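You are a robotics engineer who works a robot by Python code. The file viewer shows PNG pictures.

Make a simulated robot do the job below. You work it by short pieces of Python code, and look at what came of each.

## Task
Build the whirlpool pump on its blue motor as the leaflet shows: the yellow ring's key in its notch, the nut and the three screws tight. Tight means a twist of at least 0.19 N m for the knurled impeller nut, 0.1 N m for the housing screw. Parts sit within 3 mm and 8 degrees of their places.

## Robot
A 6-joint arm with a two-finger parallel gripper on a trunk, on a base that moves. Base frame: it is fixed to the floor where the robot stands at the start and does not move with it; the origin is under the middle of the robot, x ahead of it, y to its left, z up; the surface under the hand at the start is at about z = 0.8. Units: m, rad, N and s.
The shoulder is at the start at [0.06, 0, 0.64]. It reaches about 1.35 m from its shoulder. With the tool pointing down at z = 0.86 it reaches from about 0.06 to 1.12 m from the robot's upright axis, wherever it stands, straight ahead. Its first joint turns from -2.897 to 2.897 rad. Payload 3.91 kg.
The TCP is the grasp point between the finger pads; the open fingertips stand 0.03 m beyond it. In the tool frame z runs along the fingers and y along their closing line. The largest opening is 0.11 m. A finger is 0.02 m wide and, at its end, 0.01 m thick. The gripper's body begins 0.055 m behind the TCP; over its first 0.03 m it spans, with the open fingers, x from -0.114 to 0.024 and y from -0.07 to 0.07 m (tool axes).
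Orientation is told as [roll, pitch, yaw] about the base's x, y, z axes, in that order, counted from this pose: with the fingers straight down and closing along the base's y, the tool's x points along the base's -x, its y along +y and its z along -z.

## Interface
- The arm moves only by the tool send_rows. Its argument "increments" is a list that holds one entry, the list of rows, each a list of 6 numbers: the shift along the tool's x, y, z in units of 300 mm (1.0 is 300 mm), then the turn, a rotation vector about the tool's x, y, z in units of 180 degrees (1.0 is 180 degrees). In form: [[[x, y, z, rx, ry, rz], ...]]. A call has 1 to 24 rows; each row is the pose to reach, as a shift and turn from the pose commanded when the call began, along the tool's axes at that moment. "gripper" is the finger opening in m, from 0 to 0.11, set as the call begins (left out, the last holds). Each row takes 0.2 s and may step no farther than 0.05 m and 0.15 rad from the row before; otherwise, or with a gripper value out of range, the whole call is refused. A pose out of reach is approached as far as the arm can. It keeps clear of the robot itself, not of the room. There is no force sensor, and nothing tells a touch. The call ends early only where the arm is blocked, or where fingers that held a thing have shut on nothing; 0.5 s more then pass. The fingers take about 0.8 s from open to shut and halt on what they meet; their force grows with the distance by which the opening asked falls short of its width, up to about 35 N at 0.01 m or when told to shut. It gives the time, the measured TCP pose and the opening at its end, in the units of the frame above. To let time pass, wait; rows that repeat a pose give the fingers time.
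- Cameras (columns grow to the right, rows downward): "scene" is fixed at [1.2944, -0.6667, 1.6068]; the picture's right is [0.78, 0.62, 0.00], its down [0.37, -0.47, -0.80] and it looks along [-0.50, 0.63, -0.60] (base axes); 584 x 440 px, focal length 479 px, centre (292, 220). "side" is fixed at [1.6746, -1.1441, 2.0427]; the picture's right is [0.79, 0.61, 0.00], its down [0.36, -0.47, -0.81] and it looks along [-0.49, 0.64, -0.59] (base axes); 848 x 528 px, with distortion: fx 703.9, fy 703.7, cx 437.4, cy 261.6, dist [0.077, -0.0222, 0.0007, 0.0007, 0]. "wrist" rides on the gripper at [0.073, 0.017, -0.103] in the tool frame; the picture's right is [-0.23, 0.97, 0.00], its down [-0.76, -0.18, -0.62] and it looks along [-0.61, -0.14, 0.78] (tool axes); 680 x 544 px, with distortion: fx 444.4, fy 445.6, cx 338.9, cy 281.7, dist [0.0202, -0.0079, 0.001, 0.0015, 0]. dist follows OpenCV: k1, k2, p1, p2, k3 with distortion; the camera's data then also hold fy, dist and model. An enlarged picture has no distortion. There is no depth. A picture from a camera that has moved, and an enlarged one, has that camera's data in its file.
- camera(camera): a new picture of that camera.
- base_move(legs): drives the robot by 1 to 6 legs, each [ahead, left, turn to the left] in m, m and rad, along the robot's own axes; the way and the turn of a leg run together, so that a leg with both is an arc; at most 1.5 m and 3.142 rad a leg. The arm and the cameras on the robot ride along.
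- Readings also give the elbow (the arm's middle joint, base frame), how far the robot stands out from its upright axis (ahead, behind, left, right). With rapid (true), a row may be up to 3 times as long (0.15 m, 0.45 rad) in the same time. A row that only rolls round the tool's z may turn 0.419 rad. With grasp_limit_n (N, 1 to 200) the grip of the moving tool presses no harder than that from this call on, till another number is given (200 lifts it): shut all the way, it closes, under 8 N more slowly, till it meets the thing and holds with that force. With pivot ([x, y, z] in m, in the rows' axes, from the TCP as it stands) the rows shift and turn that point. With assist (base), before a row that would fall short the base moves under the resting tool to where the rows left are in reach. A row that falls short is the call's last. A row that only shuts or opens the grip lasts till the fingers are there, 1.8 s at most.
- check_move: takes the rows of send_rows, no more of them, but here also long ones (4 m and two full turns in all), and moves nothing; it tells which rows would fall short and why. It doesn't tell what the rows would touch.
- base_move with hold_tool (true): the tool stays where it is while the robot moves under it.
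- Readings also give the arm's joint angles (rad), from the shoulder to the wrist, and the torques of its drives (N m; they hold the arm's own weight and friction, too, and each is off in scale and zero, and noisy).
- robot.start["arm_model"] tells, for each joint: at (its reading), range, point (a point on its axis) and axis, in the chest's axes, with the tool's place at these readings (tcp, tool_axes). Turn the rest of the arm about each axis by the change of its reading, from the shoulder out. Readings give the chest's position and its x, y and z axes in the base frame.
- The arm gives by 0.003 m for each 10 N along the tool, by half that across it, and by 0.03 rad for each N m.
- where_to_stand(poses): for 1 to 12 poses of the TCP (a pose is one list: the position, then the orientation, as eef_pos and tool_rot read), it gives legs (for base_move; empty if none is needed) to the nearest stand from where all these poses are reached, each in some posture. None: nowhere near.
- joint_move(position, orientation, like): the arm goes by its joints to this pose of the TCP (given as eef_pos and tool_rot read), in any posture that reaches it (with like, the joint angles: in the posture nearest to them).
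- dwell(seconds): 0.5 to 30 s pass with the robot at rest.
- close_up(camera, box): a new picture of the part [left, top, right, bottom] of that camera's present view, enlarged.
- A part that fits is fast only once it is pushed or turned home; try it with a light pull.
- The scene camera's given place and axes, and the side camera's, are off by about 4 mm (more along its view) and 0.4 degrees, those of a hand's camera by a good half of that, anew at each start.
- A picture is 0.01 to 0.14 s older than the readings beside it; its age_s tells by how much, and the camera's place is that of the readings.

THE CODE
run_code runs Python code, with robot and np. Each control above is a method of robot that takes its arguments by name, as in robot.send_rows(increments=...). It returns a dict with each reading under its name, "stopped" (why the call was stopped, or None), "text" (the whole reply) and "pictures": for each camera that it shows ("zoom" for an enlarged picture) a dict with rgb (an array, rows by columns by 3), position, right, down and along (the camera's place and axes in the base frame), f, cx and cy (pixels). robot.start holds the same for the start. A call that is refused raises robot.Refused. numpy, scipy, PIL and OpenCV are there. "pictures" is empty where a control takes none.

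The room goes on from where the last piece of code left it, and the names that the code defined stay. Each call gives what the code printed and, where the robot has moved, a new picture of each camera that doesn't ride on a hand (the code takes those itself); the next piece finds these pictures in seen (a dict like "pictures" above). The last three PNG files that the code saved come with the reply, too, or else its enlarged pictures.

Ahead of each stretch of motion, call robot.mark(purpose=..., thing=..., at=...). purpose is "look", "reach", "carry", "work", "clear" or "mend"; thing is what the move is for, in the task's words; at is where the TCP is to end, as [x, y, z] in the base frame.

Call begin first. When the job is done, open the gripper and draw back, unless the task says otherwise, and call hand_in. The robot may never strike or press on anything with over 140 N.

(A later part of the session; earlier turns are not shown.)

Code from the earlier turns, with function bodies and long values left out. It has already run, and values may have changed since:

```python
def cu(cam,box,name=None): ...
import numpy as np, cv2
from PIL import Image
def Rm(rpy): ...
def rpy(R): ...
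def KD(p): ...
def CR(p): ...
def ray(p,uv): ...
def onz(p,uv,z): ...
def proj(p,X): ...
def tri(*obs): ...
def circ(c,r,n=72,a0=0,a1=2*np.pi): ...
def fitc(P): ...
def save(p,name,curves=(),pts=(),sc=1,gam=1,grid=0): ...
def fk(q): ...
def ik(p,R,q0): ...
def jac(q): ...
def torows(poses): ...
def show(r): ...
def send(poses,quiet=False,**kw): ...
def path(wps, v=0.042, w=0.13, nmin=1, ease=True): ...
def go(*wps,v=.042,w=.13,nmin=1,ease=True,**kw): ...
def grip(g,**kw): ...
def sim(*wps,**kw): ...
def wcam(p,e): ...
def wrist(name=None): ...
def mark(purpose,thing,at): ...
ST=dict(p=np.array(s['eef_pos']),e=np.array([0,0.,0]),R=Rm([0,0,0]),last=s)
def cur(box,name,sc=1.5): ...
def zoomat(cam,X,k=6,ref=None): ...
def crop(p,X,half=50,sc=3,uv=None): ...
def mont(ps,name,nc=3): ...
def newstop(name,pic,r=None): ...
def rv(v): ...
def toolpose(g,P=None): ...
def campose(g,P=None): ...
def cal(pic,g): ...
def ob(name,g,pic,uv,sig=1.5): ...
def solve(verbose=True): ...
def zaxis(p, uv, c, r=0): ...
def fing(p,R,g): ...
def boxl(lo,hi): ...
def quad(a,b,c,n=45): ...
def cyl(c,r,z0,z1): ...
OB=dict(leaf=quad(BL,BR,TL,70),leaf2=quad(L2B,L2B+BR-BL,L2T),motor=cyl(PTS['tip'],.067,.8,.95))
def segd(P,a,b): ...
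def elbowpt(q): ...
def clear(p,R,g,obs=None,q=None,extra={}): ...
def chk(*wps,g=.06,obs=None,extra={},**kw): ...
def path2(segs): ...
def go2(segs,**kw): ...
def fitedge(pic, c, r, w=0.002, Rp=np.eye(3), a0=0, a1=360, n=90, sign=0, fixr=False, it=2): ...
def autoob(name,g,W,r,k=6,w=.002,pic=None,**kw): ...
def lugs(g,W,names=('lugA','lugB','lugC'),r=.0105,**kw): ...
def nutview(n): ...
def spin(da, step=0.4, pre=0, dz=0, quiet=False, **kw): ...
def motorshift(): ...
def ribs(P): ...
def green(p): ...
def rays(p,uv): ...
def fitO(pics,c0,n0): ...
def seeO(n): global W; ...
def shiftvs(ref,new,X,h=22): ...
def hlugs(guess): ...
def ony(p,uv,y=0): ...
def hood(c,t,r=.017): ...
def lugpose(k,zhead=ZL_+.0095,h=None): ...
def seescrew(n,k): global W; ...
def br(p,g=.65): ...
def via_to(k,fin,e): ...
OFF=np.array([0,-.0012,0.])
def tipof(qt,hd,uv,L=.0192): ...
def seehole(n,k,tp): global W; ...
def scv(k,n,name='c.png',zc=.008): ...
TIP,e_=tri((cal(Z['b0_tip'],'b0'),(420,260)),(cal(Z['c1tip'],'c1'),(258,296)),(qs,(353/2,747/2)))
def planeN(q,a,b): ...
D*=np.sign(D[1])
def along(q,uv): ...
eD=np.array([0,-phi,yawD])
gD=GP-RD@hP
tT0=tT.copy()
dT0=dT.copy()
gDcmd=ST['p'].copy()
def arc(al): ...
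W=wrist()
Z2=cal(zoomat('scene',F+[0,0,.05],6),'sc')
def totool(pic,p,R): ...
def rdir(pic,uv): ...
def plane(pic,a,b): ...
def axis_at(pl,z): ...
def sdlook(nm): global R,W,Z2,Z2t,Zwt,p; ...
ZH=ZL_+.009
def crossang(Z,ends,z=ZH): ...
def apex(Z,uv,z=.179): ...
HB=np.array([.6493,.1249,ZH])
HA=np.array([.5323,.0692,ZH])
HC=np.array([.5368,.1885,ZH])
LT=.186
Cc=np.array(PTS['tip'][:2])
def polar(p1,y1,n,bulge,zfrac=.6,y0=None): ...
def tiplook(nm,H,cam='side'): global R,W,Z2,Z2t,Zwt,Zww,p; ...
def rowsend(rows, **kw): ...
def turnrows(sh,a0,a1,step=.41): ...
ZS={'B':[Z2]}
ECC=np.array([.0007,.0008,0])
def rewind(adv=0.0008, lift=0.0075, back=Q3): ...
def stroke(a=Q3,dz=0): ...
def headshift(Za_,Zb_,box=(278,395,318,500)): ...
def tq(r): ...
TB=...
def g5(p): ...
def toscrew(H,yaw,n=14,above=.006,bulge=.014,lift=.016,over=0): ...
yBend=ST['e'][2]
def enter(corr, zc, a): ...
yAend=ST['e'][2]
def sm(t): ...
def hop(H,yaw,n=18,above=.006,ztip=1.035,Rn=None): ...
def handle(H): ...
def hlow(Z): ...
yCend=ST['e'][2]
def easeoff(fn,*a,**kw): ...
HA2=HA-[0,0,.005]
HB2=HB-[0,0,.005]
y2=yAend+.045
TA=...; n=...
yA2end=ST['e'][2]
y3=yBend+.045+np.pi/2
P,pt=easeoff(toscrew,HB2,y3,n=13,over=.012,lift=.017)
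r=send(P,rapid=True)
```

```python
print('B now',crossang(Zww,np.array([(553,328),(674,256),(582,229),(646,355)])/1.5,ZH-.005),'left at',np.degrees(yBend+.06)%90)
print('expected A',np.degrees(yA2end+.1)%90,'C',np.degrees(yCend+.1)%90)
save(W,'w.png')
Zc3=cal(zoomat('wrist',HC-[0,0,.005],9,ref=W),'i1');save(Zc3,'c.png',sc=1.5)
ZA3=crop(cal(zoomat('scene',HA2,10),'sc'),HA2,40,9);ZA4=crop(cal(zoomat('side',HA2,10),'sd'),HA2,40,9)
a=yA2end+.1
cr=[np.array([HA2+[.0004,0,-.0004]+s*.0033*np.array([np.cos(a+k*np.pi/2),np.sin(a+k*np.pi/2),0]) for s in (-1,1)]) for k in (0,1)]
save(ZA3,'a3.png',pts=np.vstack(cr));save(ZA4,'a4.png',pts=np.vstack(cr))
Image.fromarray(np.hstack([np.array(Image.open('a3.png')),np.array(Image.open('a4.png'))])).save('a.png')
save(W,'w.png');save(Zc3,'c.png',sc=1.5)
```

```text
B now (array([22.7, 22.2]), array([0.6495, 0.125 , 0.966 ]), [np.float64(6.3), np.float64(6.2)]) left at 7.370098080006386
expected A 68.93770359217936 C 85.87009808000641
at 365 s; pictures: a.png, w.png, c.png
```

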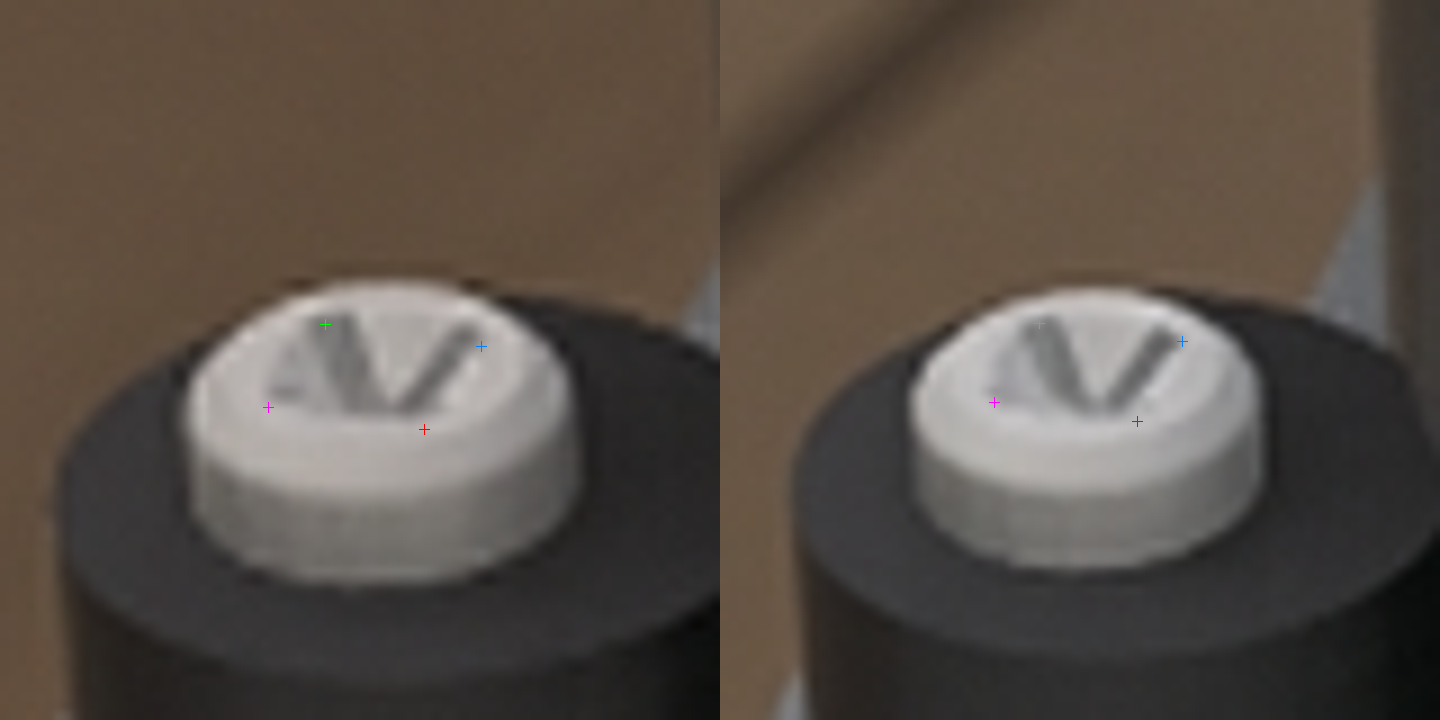

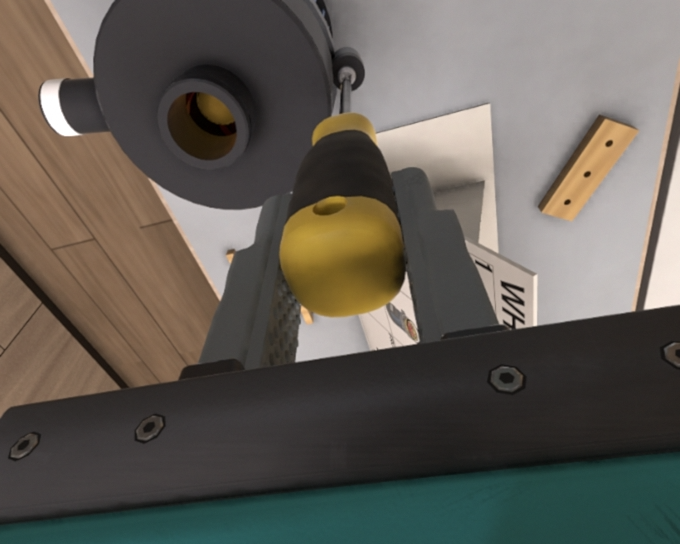

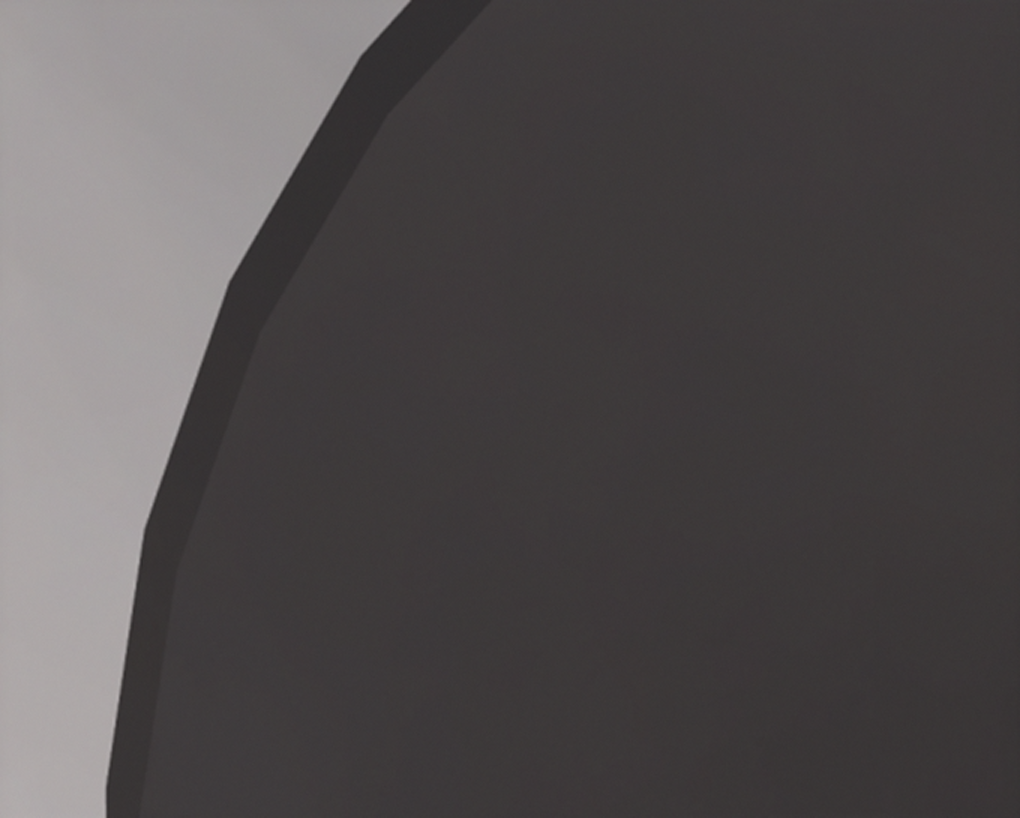

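```python
mark('work','housing screw',HB2+[0,0,LT-.002])
c_=ST['R']@[.0003,.0002,0];dz=1.1452-ST['p'][2];sh=c_+ST['R']@ECC*.6+[0,0,dz]
r=rowsend([(*(c_+[0,0,-.001]),-.14),(*(c_+[0,0,-.003]),-.27),(*(c_+[0,0,dz*.7]),-.28),(*(c_+[0,0,dz]),-.26),(*sh,-.12),(*sh,.15)]);TB+=.1
n=0
while tq(r)<0.14 and not r['stopped'] and n<4:
    r=rowsend([(0,0,0,.25)]);TB+=.25;n+=1
tiplook('i2',HB);print(TB,TB/2/np.pi,headshift(ZS['B'][0],Z2))
```

```text
t 366.7 pos [0.6493, 0.1258, 1.1507] rot [-0.003, -0.003, -1.594] grip 0.0312 stop None | err mm [ 0.1 -0.3  5.5] | q [-0.01, -0.056, 0.0, 1.485, -0.003, 1.705, -0.007] | tau [-0.34, -10.11, -0.8, -11.45, 0.0, -0.25, 0.16]
stop i2 [0.6496 0.1258 1.1502] [-0.0034 -0.0028 -1.5951] diff [-0.66   -0.0962  0.9445] [-0.0004 -0.0007  0.0022]
32.51194490192346 5.174436740672465 (0, 43, 0.94)
at 367 s; pictures: scene, side, w.png, z.png
```

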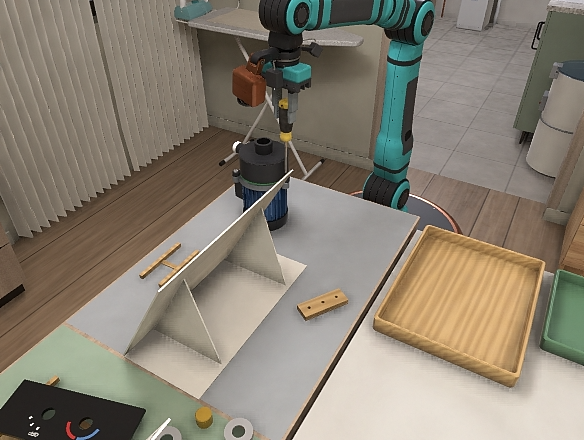

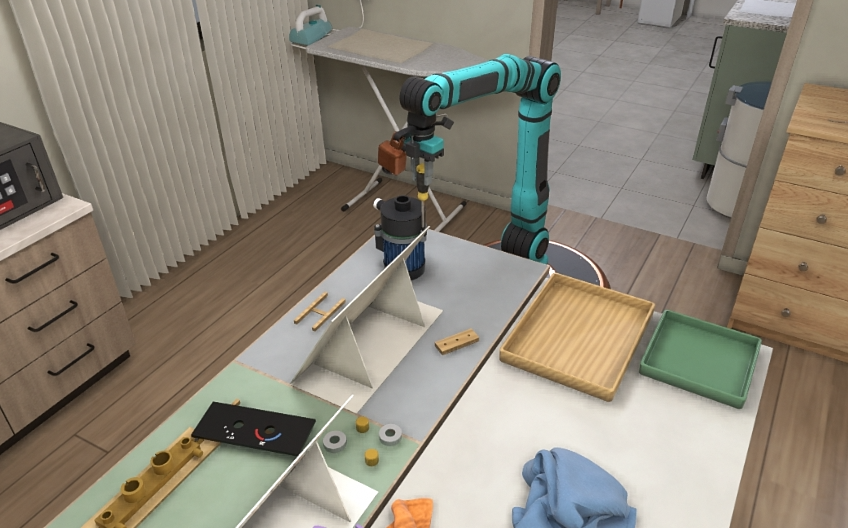

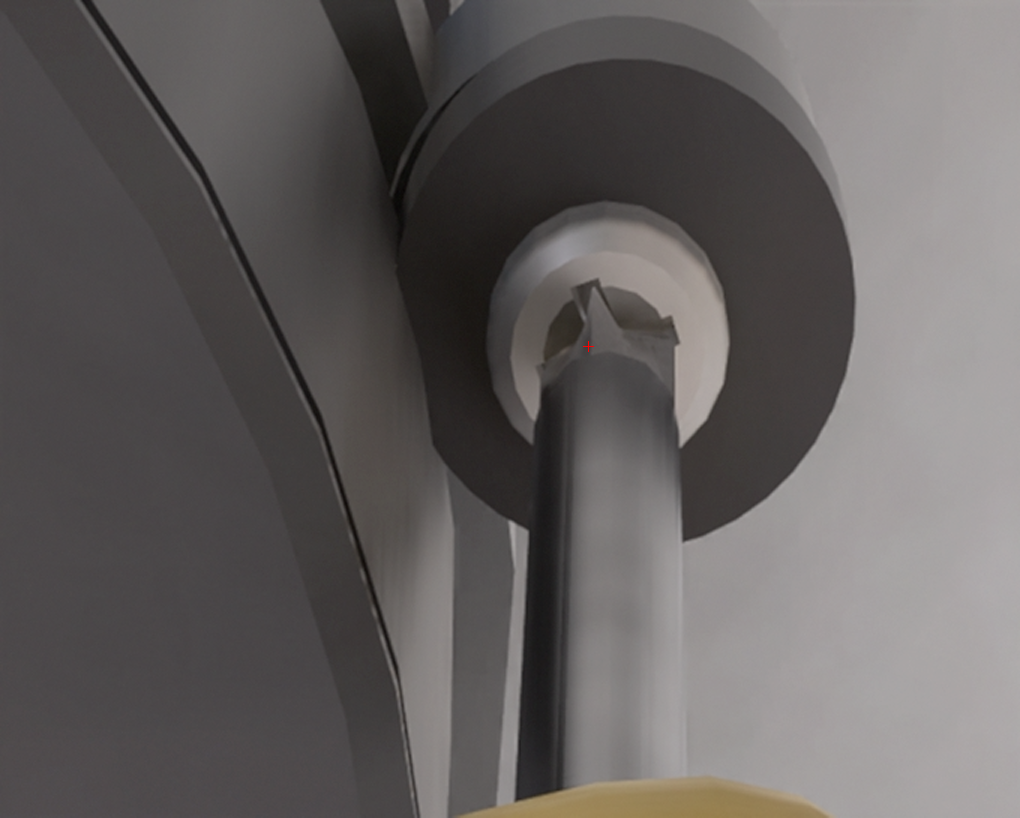

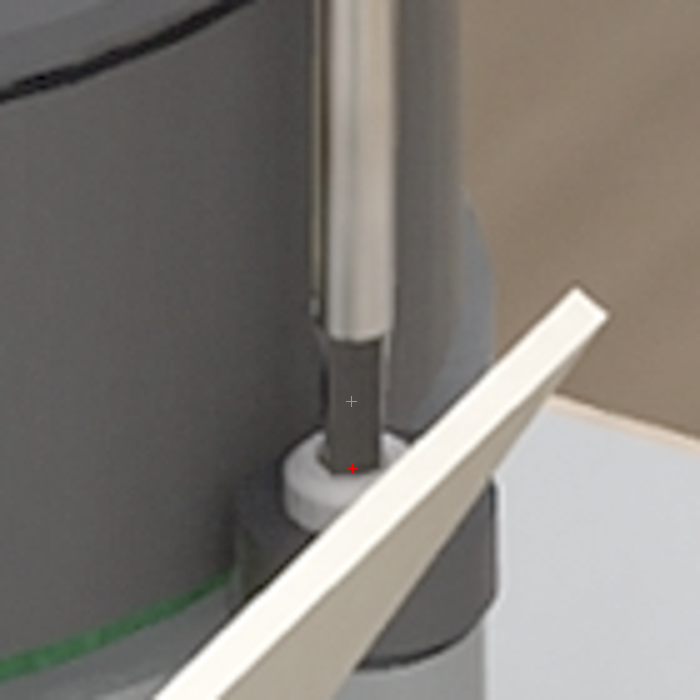

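```python
r=rowsend([(0,0,0,.12)]);TB+=.12
tiplook('i3',HB);print(TB,TB/2/np.pi,ST['e'])
```

```text
t 367.4 pos [0.6484, 0.1256, 1.1503] rot [0.001, -0.003, -1.713] grip 0.0312 stop None | err mm [-0.8 -0.5  5.1] | q [-0.009, -0.058, 0.0, 1.487, 0.0, 1.705, 0.11] | tau [-0.36, -10.24, -0.58, -10.93, -0.16, -0.19, 0.23]
stop i3 [0.6484 0.126  1.1499] [ 0.0006 -0.0045 -1.7144] diff [ 0.0343 -0.7098  0.865 ] [ 0.0028 -0.0012  0.0027]
32.631944901923454 5.193535333843491 [ 0.      0.     -1.7272]
at 367 s; pictures: scene, side, w.png, z.png
```

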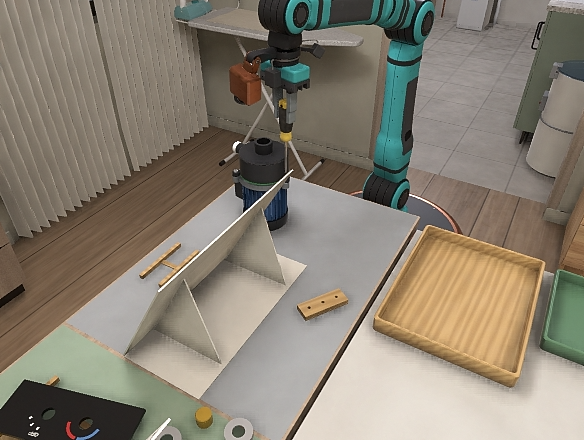

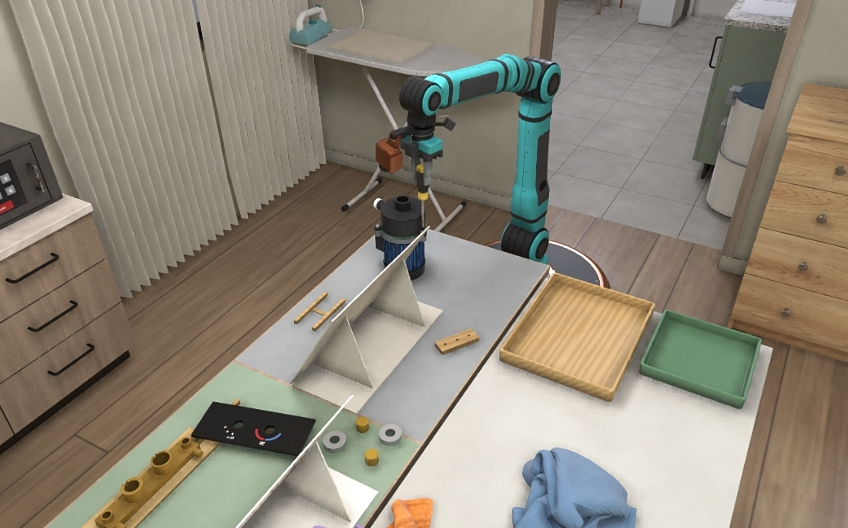

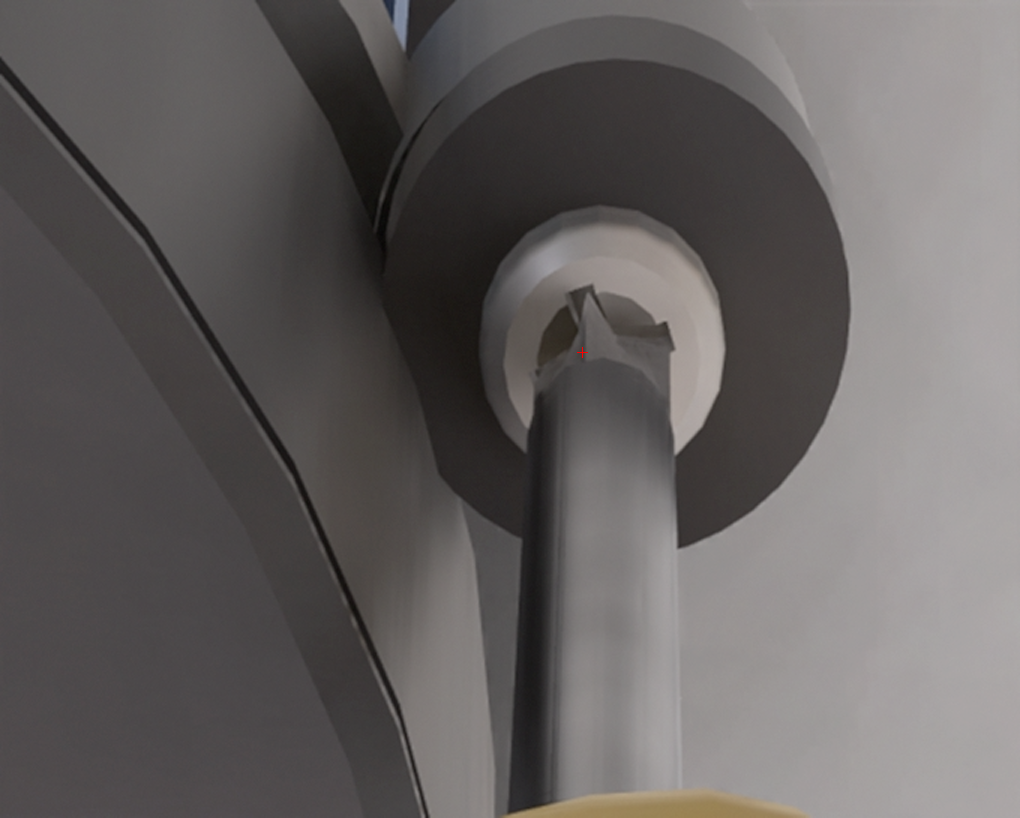

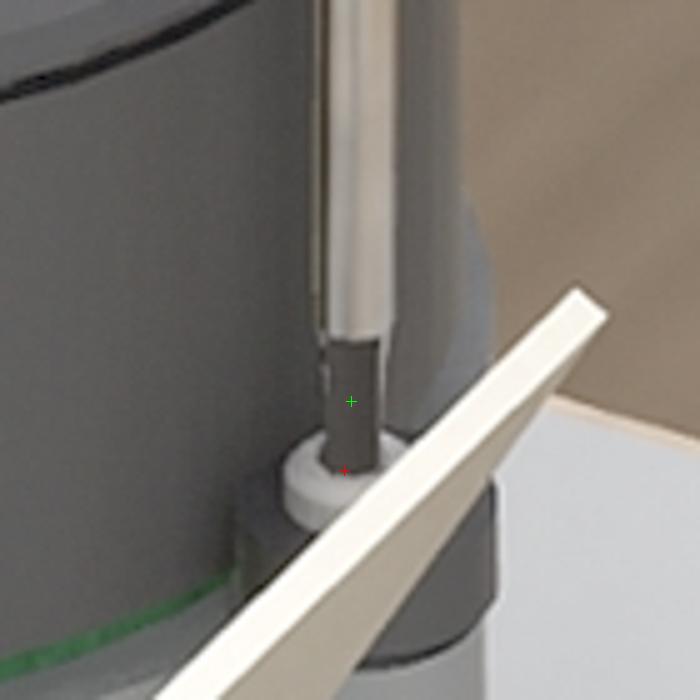

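```python
yB2end=ST['e'][2];ZBt=Zww
print(TIP,D,gD,gDcmd,eD,tT0,dT0,{k:(np.array(v).min(0).round(2),np.array(v).max(0).round(2)) for k,v in OB.items()})
TIP0=np.array([0.9011,0.0812,0.8047]);D0=np.array([-0.18,0.981,0.07]);D0/=np.linalg.norm(D0)
eD0=np.array([0,-.873,-1.389]);RD=Rm(eD0);Dh=np.r_[D0[:2],0]/np.linalg.norm(D0[:2])
GP=np.array([.004,0,.019]);LG=.167
def lay(el,dz=0): return TIP0+[0,0,dz]+LG*(np.cos(el)*Dh+[0,0,np.sin(el)])-RD@GP-OFF
dS=RD@(GP-[.001,.001,.186]);el0=np.arcsin(dS[2]/np.linalg.norm(dS));print(np.degrees(el0),lay(el0),lay(np.arcsin(D0[2])))
from scipy.interpolate import CubicSpline
p_=ST['p'].copy();e_=ST['e']+[0,0,.07]
PL=[(p_+[0,0,.002],Rm(e_)),(p_+[0,0,.014],Rm(e_))]
a_=p_+[0,0,.014];b_=lay(el0,.005)
ctl=[a_,a_+[.03,.03,.035],b_+[-.03,.02,.17],b_]
n=16
for i in range(1,n+1):
    t=i/n;s=.25*t+.75*sm(t)
    pp=(1-s)**3*ctl[0]+3*(1-s)**2*s*ctl[1]+3*(1-s)*s*s*ctl[2]+s**3*ctl[3]
    PL.append((pp,Rm(e_+(eD0-e_)*sm((t-.2)/.8))))
q=np.array(ST['last']['joint angles'])
obs=[k for k in OB if k in ('leaf','gus','hous','motor','block','blk')];print(obs)
for pp,RR in PL+[(lay(np.radians(a)),RD) for a in (30,20,10,4)]:
    q,er=ik(pp,RR,q)
    sd=np.array([pp+RR@[0,0,s] for s in np.arange(0,.187,.006)])
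    print(pp.round(3),sd[-1].round(3),q.round(2),clear(pp,RR,.033,obs,q,{})[0],{k:round(np.linalg.norm(np.array(OB[k])[:,None]-sd[None],axis=2).min()*1e3) for k in obs})
```

```text
[0.9011 0.0812 0.8047] [-0.1799  0.9811  0.0705] [0.8686 0.2584 0.8286] [0.8686 0.2596 0.8293] [ 0.     -0.8727 -1.3894] [-0.0976  0.      0.1537] [ 0.5897  0.     -0.8076] {'leaf': (array([ 0.59, -0.4 ,  0.8 ]), array([0.8 , 0.04, 1.07])), 'leaf2': (array([ 0.84, -0.95,  0.8 ]), array([ 1.04, -0.51,  1.06])), 'motor': (array([0.51, 0.06, 0.8 ]), array([0.64, 0.19, 0.98])), 'plate': (array([ 0.57, -0.65,  0.82]), array([ 0.84, -0.45,  0.82])), 'hous': (array([0.48, 0.06, 0.94]), array([0.66, 0.2 , 1.04])), 'gus': (array([ 0.74, -0.05,  0.8 ]), array([ 0.79, -0.04,  1.03]))}
38.95079959158045 [0.8755 0.2219 0.925 ] [0.8689 0.258  0.8317]
['leaf', 'motor', 'hous', 'gus']
[0.649 0.126 1.147] [0.649 0.126 0.961] [-0.01 -0.05  0.    1.49 -0.    1.7   0.06] (0.0809, 'f-t', 'hous') {'leaf': 103, 'motor': 13, 'hous': 1, 'gus': 196}
[0.649 0.126 1.159] [0.649 0.126 0.973] [-0.01 -0.05  0.    1.47 -0.    1.72  0.06] (0.0925, 'f-t', 'hous') {'leaf': 104, 'motor': 22, 'hous': 9, 'gus': 196}
[0.652 0.128 1.162] [0.652 0.128 0.976] [-0.02 -0.05  0.    1.46 -0.    1.73  0.06] (0.0953, 'f-t', 'hous') {'leaf': 106, 'motor': 24, 'hous': 12, 'gus': 197}
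[0.656 0.132 1.164] [0.656 0.132 0.978] [-0.02 -0.06  0.    1.47 -0.    1.73  0.07] (0.0993, 'f-t', 'hous') {'leaf': 109, 'motor': 29, 'hous': 16, 'gus': 199}
[0.665 0.139 1.166] [0.665 0.139 0.98 ] [-0.04 -0.07  0.    1.47 -0.    1.74  0.08] (0.1038, 'f-t', 'hous') {'leaf': 112, 'motor': 37, 'hous': 21, 'gus': 201}
[0.677 0.147 1.166] [0.677 0.145 0.98 ] [-0.06 -0.08  0.    1.49 -0.    1.73  0.1 ] (0.1089, 'f-t', 'hous') {'leaf': 116, 'motor': 46, 'hous': 29, 'gus': 204}
[0.693 0.157 1.162] [0.693 0.148 0.976] [-0.1  -0.11  0.    1.53 -0.01  1.68  0.13] (0.1154, 'f-t', 'hous') {'leaf': 118, 'motor': 58, 'hous': 41, 'gus': 204}
[0.714 0.168 1.153] [0.713 0.149 0.968] [-0.14 -0.15  0.    1.58 -0.02  1.61  0.15] (0.1225, 'f-t', 'hous') {'leaf': 120, 'motor': 73, 'hous': 58, 'gus': 200}
[0.737 0.181 1.14 ] [0.736 0.146 0.957] [-0.2  -0.2   0.    1.65 -0.03  1.51  0.18] (0.1248, 'f-t', 'hous') {'leaf': 125, 'motor': 94, 'hous': 79, 'gus': 195}
[0.762 0.193 1.121] [0.762 0.142 0.943] [-0.26 -0.25  0.    1.74 -0.06  1.39  0.23] (0.1316, 'f-t', 'hous') {'leaf': 134, 'motor': 120, 'hous': 104, 'gus': 189}
[0.787 0.204 1.098] [0.789 0.136 0.925] [-0.33 -0.3   0.    1.83 -0.1   1.25  0.28] (0.1287, 'brown', 'leaf') {'leaf': 149, 'motor': 146, 'hous': 130, 'gus': 185}
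[0.811 0.213 1.072] [0.816 0.128 0.907] [-0.4  -0.34  0.    1.92 -0.15  1.1   0.34] (0.1271, 'brown', 'leaf') {'leaf': 167, 'motor': 172, 'hous': 156, 'gus': 181}
[0.831 0.219 1.043] [0.84  0.118 0.887] [-0.46 -0.37  0.    2.01 -0.22  0.95  0.41] (0.1304, 'brown', 'leaf') {'leaf': 187, 'motor': 195, 'hous': 179, 'gus': 179}
[0.848 0.223 1.014] [0.861 0.109 0.868] [-0.51 -0.39  0.    2.1  -0.3   0.81  0.49] (0.1367, 'brown', 'leaf') {'leaf': 207, 'motor': 214, 'hous': 198, 'gus': 177}
[0.86  0.225 0.986] [0.878 0.099 0.85 ] [-0.55 -0.4   0.    2.18 -0.39  0.68  0.58] (0.1441, 'brown', 'leaf') {'leaf': 224, 'motor': 228, 'hous': 213, 'gus': 175}
[0.868 0.225 0.961] [0.89  0.091 0.834] [-0.57 -0.4   0.    2.24 -0.5   0.57  0.68] (0.1508, 'brown', 'leaf') {'leaf': 238, 'motor': 237, 'hous': 223, 'gus': 173}
[0.873 0.223 0.942] [0.898 0.085 0.82 ] [-0.58 -0.39  0.    2.28 -0.59  0.5   0.78] (0.1298, 'cam', 'table') {'leaf': 247, 'motor': 242, 'hous': 229, 'gus': 171}
[0.875 0.222 0.93 ] [0.901 0.082 0.81 ] [-0.58 -0.38  0.    2.31 -0.65  0.46  0.83] (0.1157, 'cam', 'table') {'leaf': 253, 'motor': 244, 'hous': 233, 'gus': 170}
[0.873 0.236 0.903] [0.899 0.096 0.784] [-0.6  -0.39  0.    2.37 -0.73  0.44  0.93] (0.0892, 'cam', 'table') {'leaf': 271, 'motor': 244, 'hous': 239, 'gus': 180}
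[0.871 0.249 0.877] [0.896 0.108 0.758] [-0.61 -0.4   0.    2.42 -0.82  0.41  1.03] (0.0628, 'cam', 'table') {'leaf': 287, 'motor': 244, 'hous': 249, 'gus': 192}
[0.869 0.256 0.849] [0.895 0.116 0.729] [-0.62 -0.39  0.    2.47 -0.94  0.38  1.17] (0.0347, 'cam', 'table') {'leaf': 303, 'motor': 245, 'hous': 260, 'gus': 205}
[0.869 0.258 0.832] [0.895 0.118 0.712] [-0.62 -0.38  0.    2.49 -1.03  0.36  1.26] (0.0173, 'cam', 'table') {'leaf': 311, 'motor': 245, 'hous': 267, 'gus': 213}
at 367 s; pictures: none, as the robot has not moved
```

```python
mark('carry','screwdriver',lay(np.arcsin(D0[2])))
r=send(PL);ST['e']=eD0.copy()
W=wrist();newstop('j1',W);p,R=toolpose('j1')
Z=cal(zoomat('scene',TIP0+[-.01,.07,.05],3),'sc');save(Z,'z.png',pts=[TIP0,p+R@[.001,.001,.187],TIP0+D0*.206],sc=2)
print(p+R@[.001,.001,.187])
ZB5=crop(cal(zoomat('side',HB2,10),'sd'),HB2,40,9)
a=yB2end+.13
save(ZB5,'b.png',pts=[HB2+[0,0,-.0002]+.0033*np.array([np.cos(a+k*np.pi/2),np.sin(a+k*np.pi/2),0]) for k in range(4)],gam=.7)
save(W,'w.png')
```

```text
t 371.5 pos [0.8767, 0.2207, 0.9284] rot [0.003, -0.876, -1.388] grip 0.0312 stop None | err mm [ 1.2 -1.2 -1.6] | q [-0.583, -0.384, 0.0, 2.307, -0.656, 0.457, 0.84] | tau [0.19, -2.07, -0.63, -18.42, -0.48, -0.79, -0.08]
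stop j1 [0.8766 0.2211 0.9284] [ 0.0018 -0.8764 -1.3883] diff [ 0.2505 -0.8394 -0.0241] [ 0.001  -0.0013  0.0024]
[0.9039 0.0807 0.808 ]
at 371 s; pictures: scene, side, z.png, b.png, w.png
```

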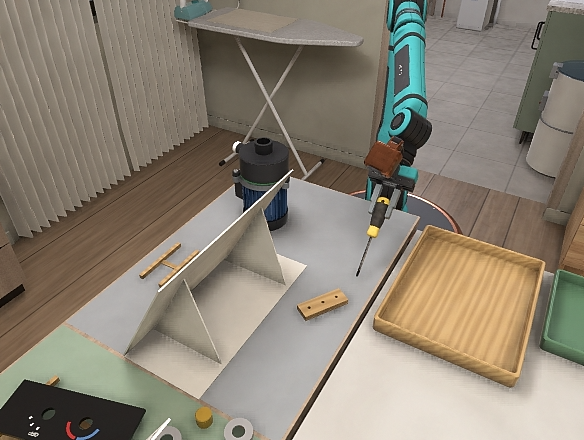

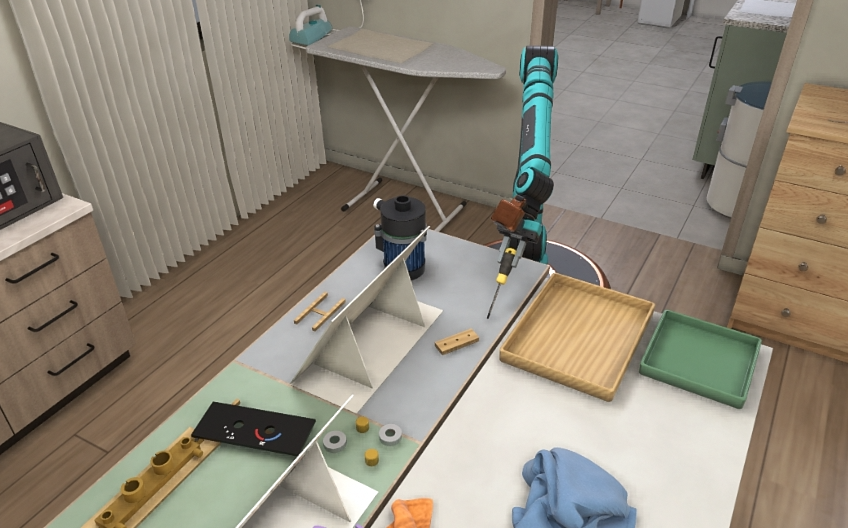

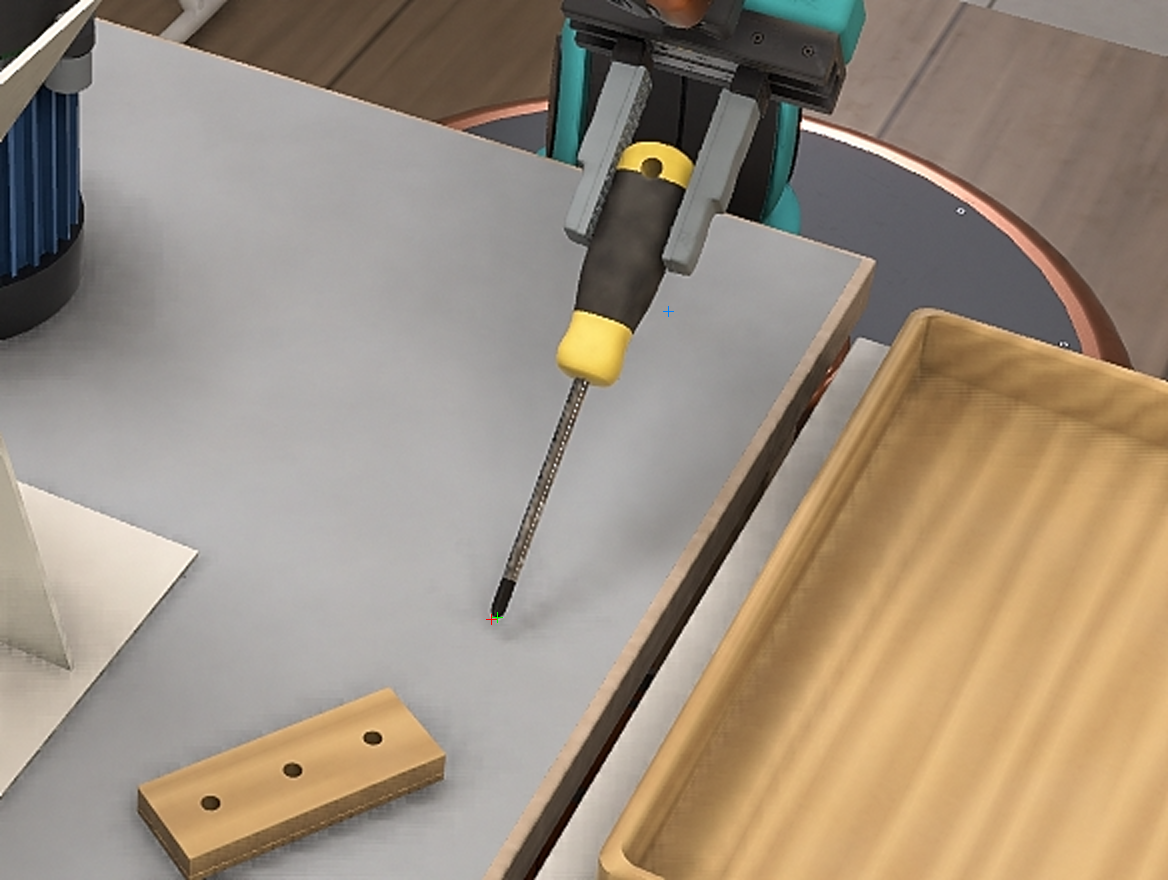

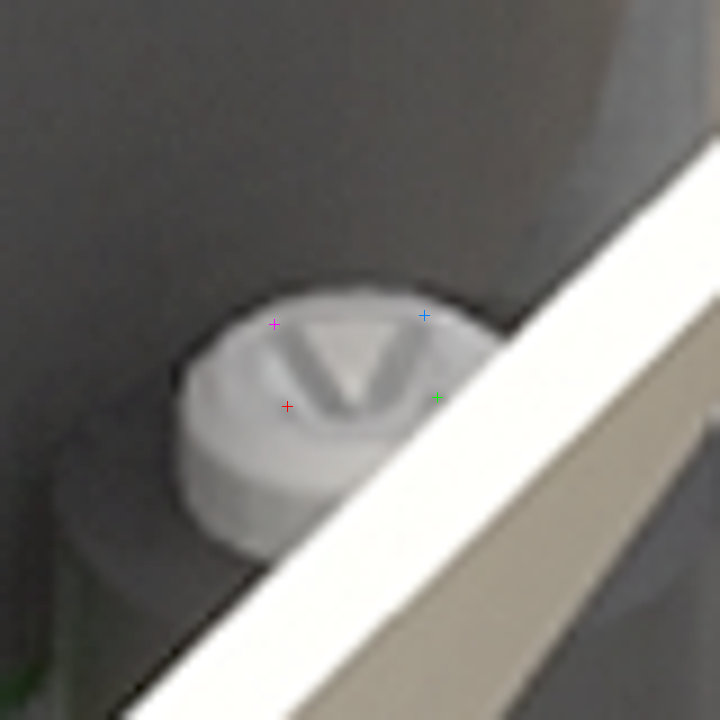

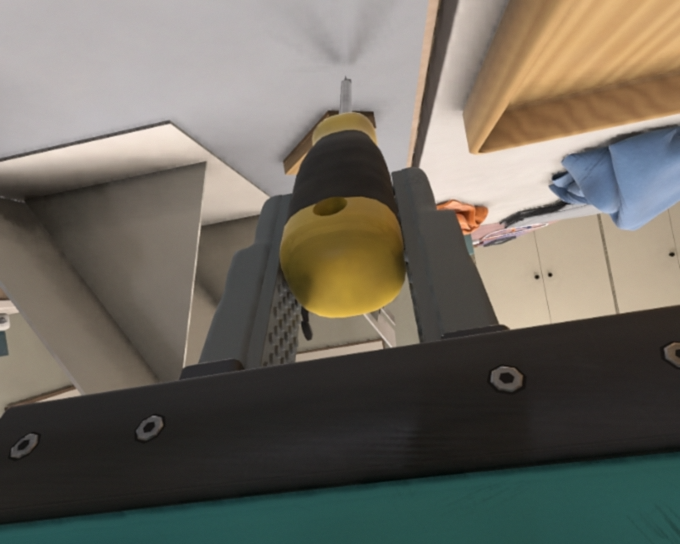

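```python
els=[38,35,31,26,21,16,11.5,8,5.5,4.2]
r=send([(lay(np.radians(a),-.0008),RD) for a in els],gripper=0.,grasp_limit_n=11)
W=wrist();newstop('j2',W);p,R=toolpose('j2')
Z=cal(zoomat('scene',TIP0+[-.02,.11,.03],4),'sc');save(Z,'z.png',pts=[TIP0,TIP0+D0*.1,TIP0+D0*.206],sc=2)
save(W,'w.png')
```

```text
t 373.8 pos [0.8704, 0.2561, 0.8334] rot [0.001, -0.883, -1.391] grip 0.0321 stop None | err mm [ 1.5 -1.9  2. ] | q [-0.625, -0.377, 0.0, 2.494, -1.049, 0.354, 1.285] | tau [-0.1, -0.41, -0.78, -15.93, -0.39, -0.4, -0.05]
stop j2 [0.8701 0.2558 0.8327] [ 0.0017 -0.8827 -1.391 ] diff [0.6653 0.5172 1.4894] [-0.0008  0.0007 -0.001 ]
at 374 s; pictures: scene, side, z.png, w.png
```

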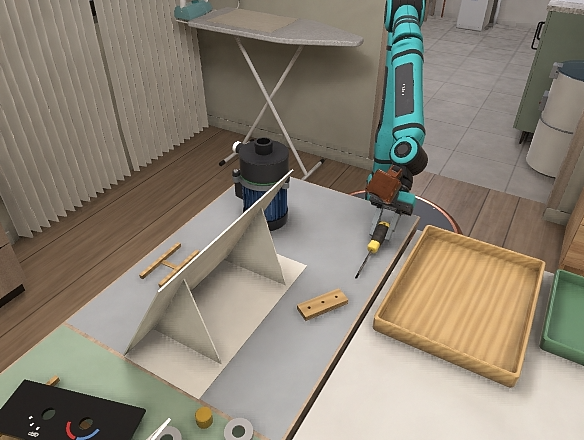

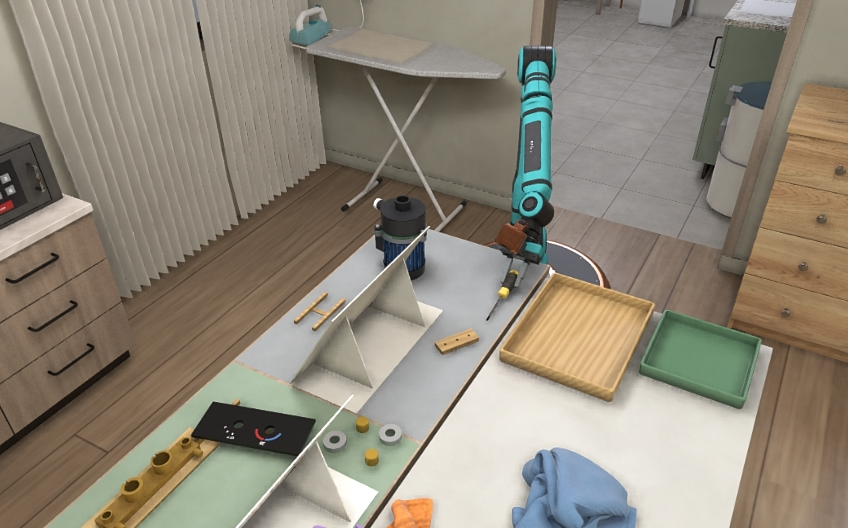

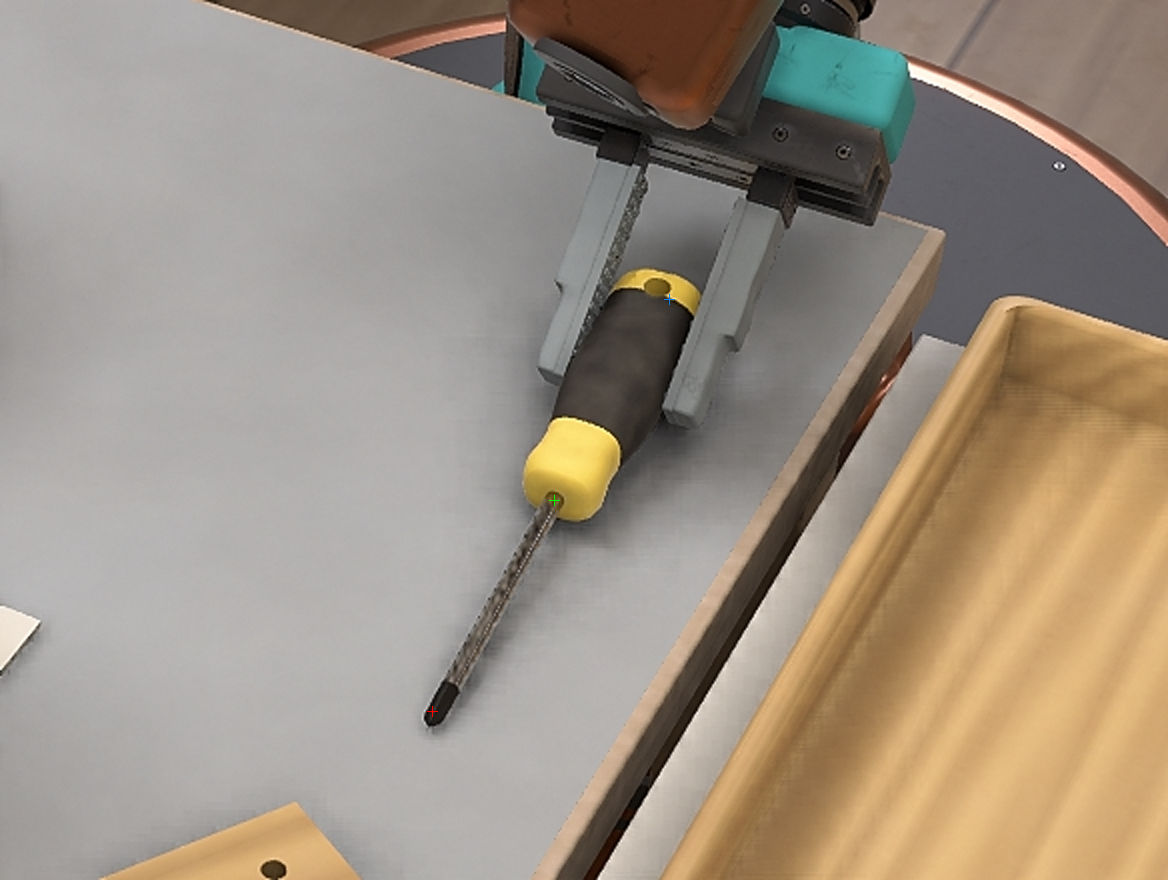

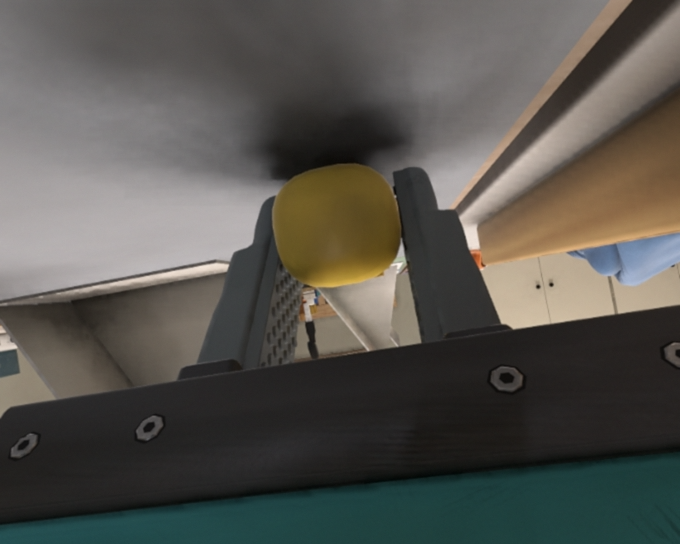

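```python
p_=ST['p'].copy();pe=p_+[0,0,.16]+Dh*.02
mark('clear','screwdriver',pe)
PP=[(p_+[0,0,.001],RD),(p_+[0,0,.002],RD),(p_+[0,0,.006],RD)]
for s in (.13,.3,.52,.74,.91,1): PP.append((p_+(pe-p_)*s,Rm(eD0+[0,.35*max(0,s-.13)/.87,0])))
q=np.array(ST['last']['joint angles'])
for pp,RR in PP: q,er=ik(pp,RR,q);print(q.round(2))
r=send(PP,gripper=.07,grasp_limit_n=200);ST['e']=eD0+[0,.35,0]
Z=cal(zoomat('scene',TIP0+[-.02,.11,.03],4),'sc');save(Z,'z.png',pts=[TIP0,TIP0+D0*.1,TIP0+D0*.206],sc=1.5)
ZH1=cal(zoomat('side',np.r_[Cc,.93],5),'sd');save(ZH1,'h.png',sc=1.8,gam=.7)
now=robot.camera(camera='side')['pictures']['side']['rgb'];st=robot.start['pictures']['side']['rgb']
Image.fromarray(np.hstack([st,now])).save('cmp.png')
```

```text
[-0.62 -0.37  0.    2.49 -1.02  0.36  1.25]
[-0.62 -0.38  0.    2.49 -1.01  0.36  1.25]
[-0.62 -0.38  0.    2.48 -0.99  0.36  1.22]
[-0.63 -0.4   0.    2.47 -0.92  0.39  1.15]
[-0.62 -0.42  0.    2.41 -0.65  0.48  0.87]
[-0.61 -0.43  0.    2.32 -0.44  0.62  0.66]
[-0.6  -0.43  0.    2.24 -0.31  0.77  0.54]
[-0.59 -0.42  0.    2.17 -0.25  0.88  0.47]
[-0.58 -0.42  0.    2.13 -0.22  0.95  0.44]
t 376.2 pos [0.8651, 0.2768, 0.9911] rot [0.0, -0.525, -1.389] grip 0.0697 stop None | err mm [-0.2 -0.9 -0.3] | q [-0.585, -0.421, 0.0, 2.131, -0.22, 0.948, 0.445] | tau [-0.28, -0.51, -0.69, -18.46, -0.3, -0.67, -0.06]
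at 376 s; pictures: scene, side, z.png, h.png, cmp.png
```

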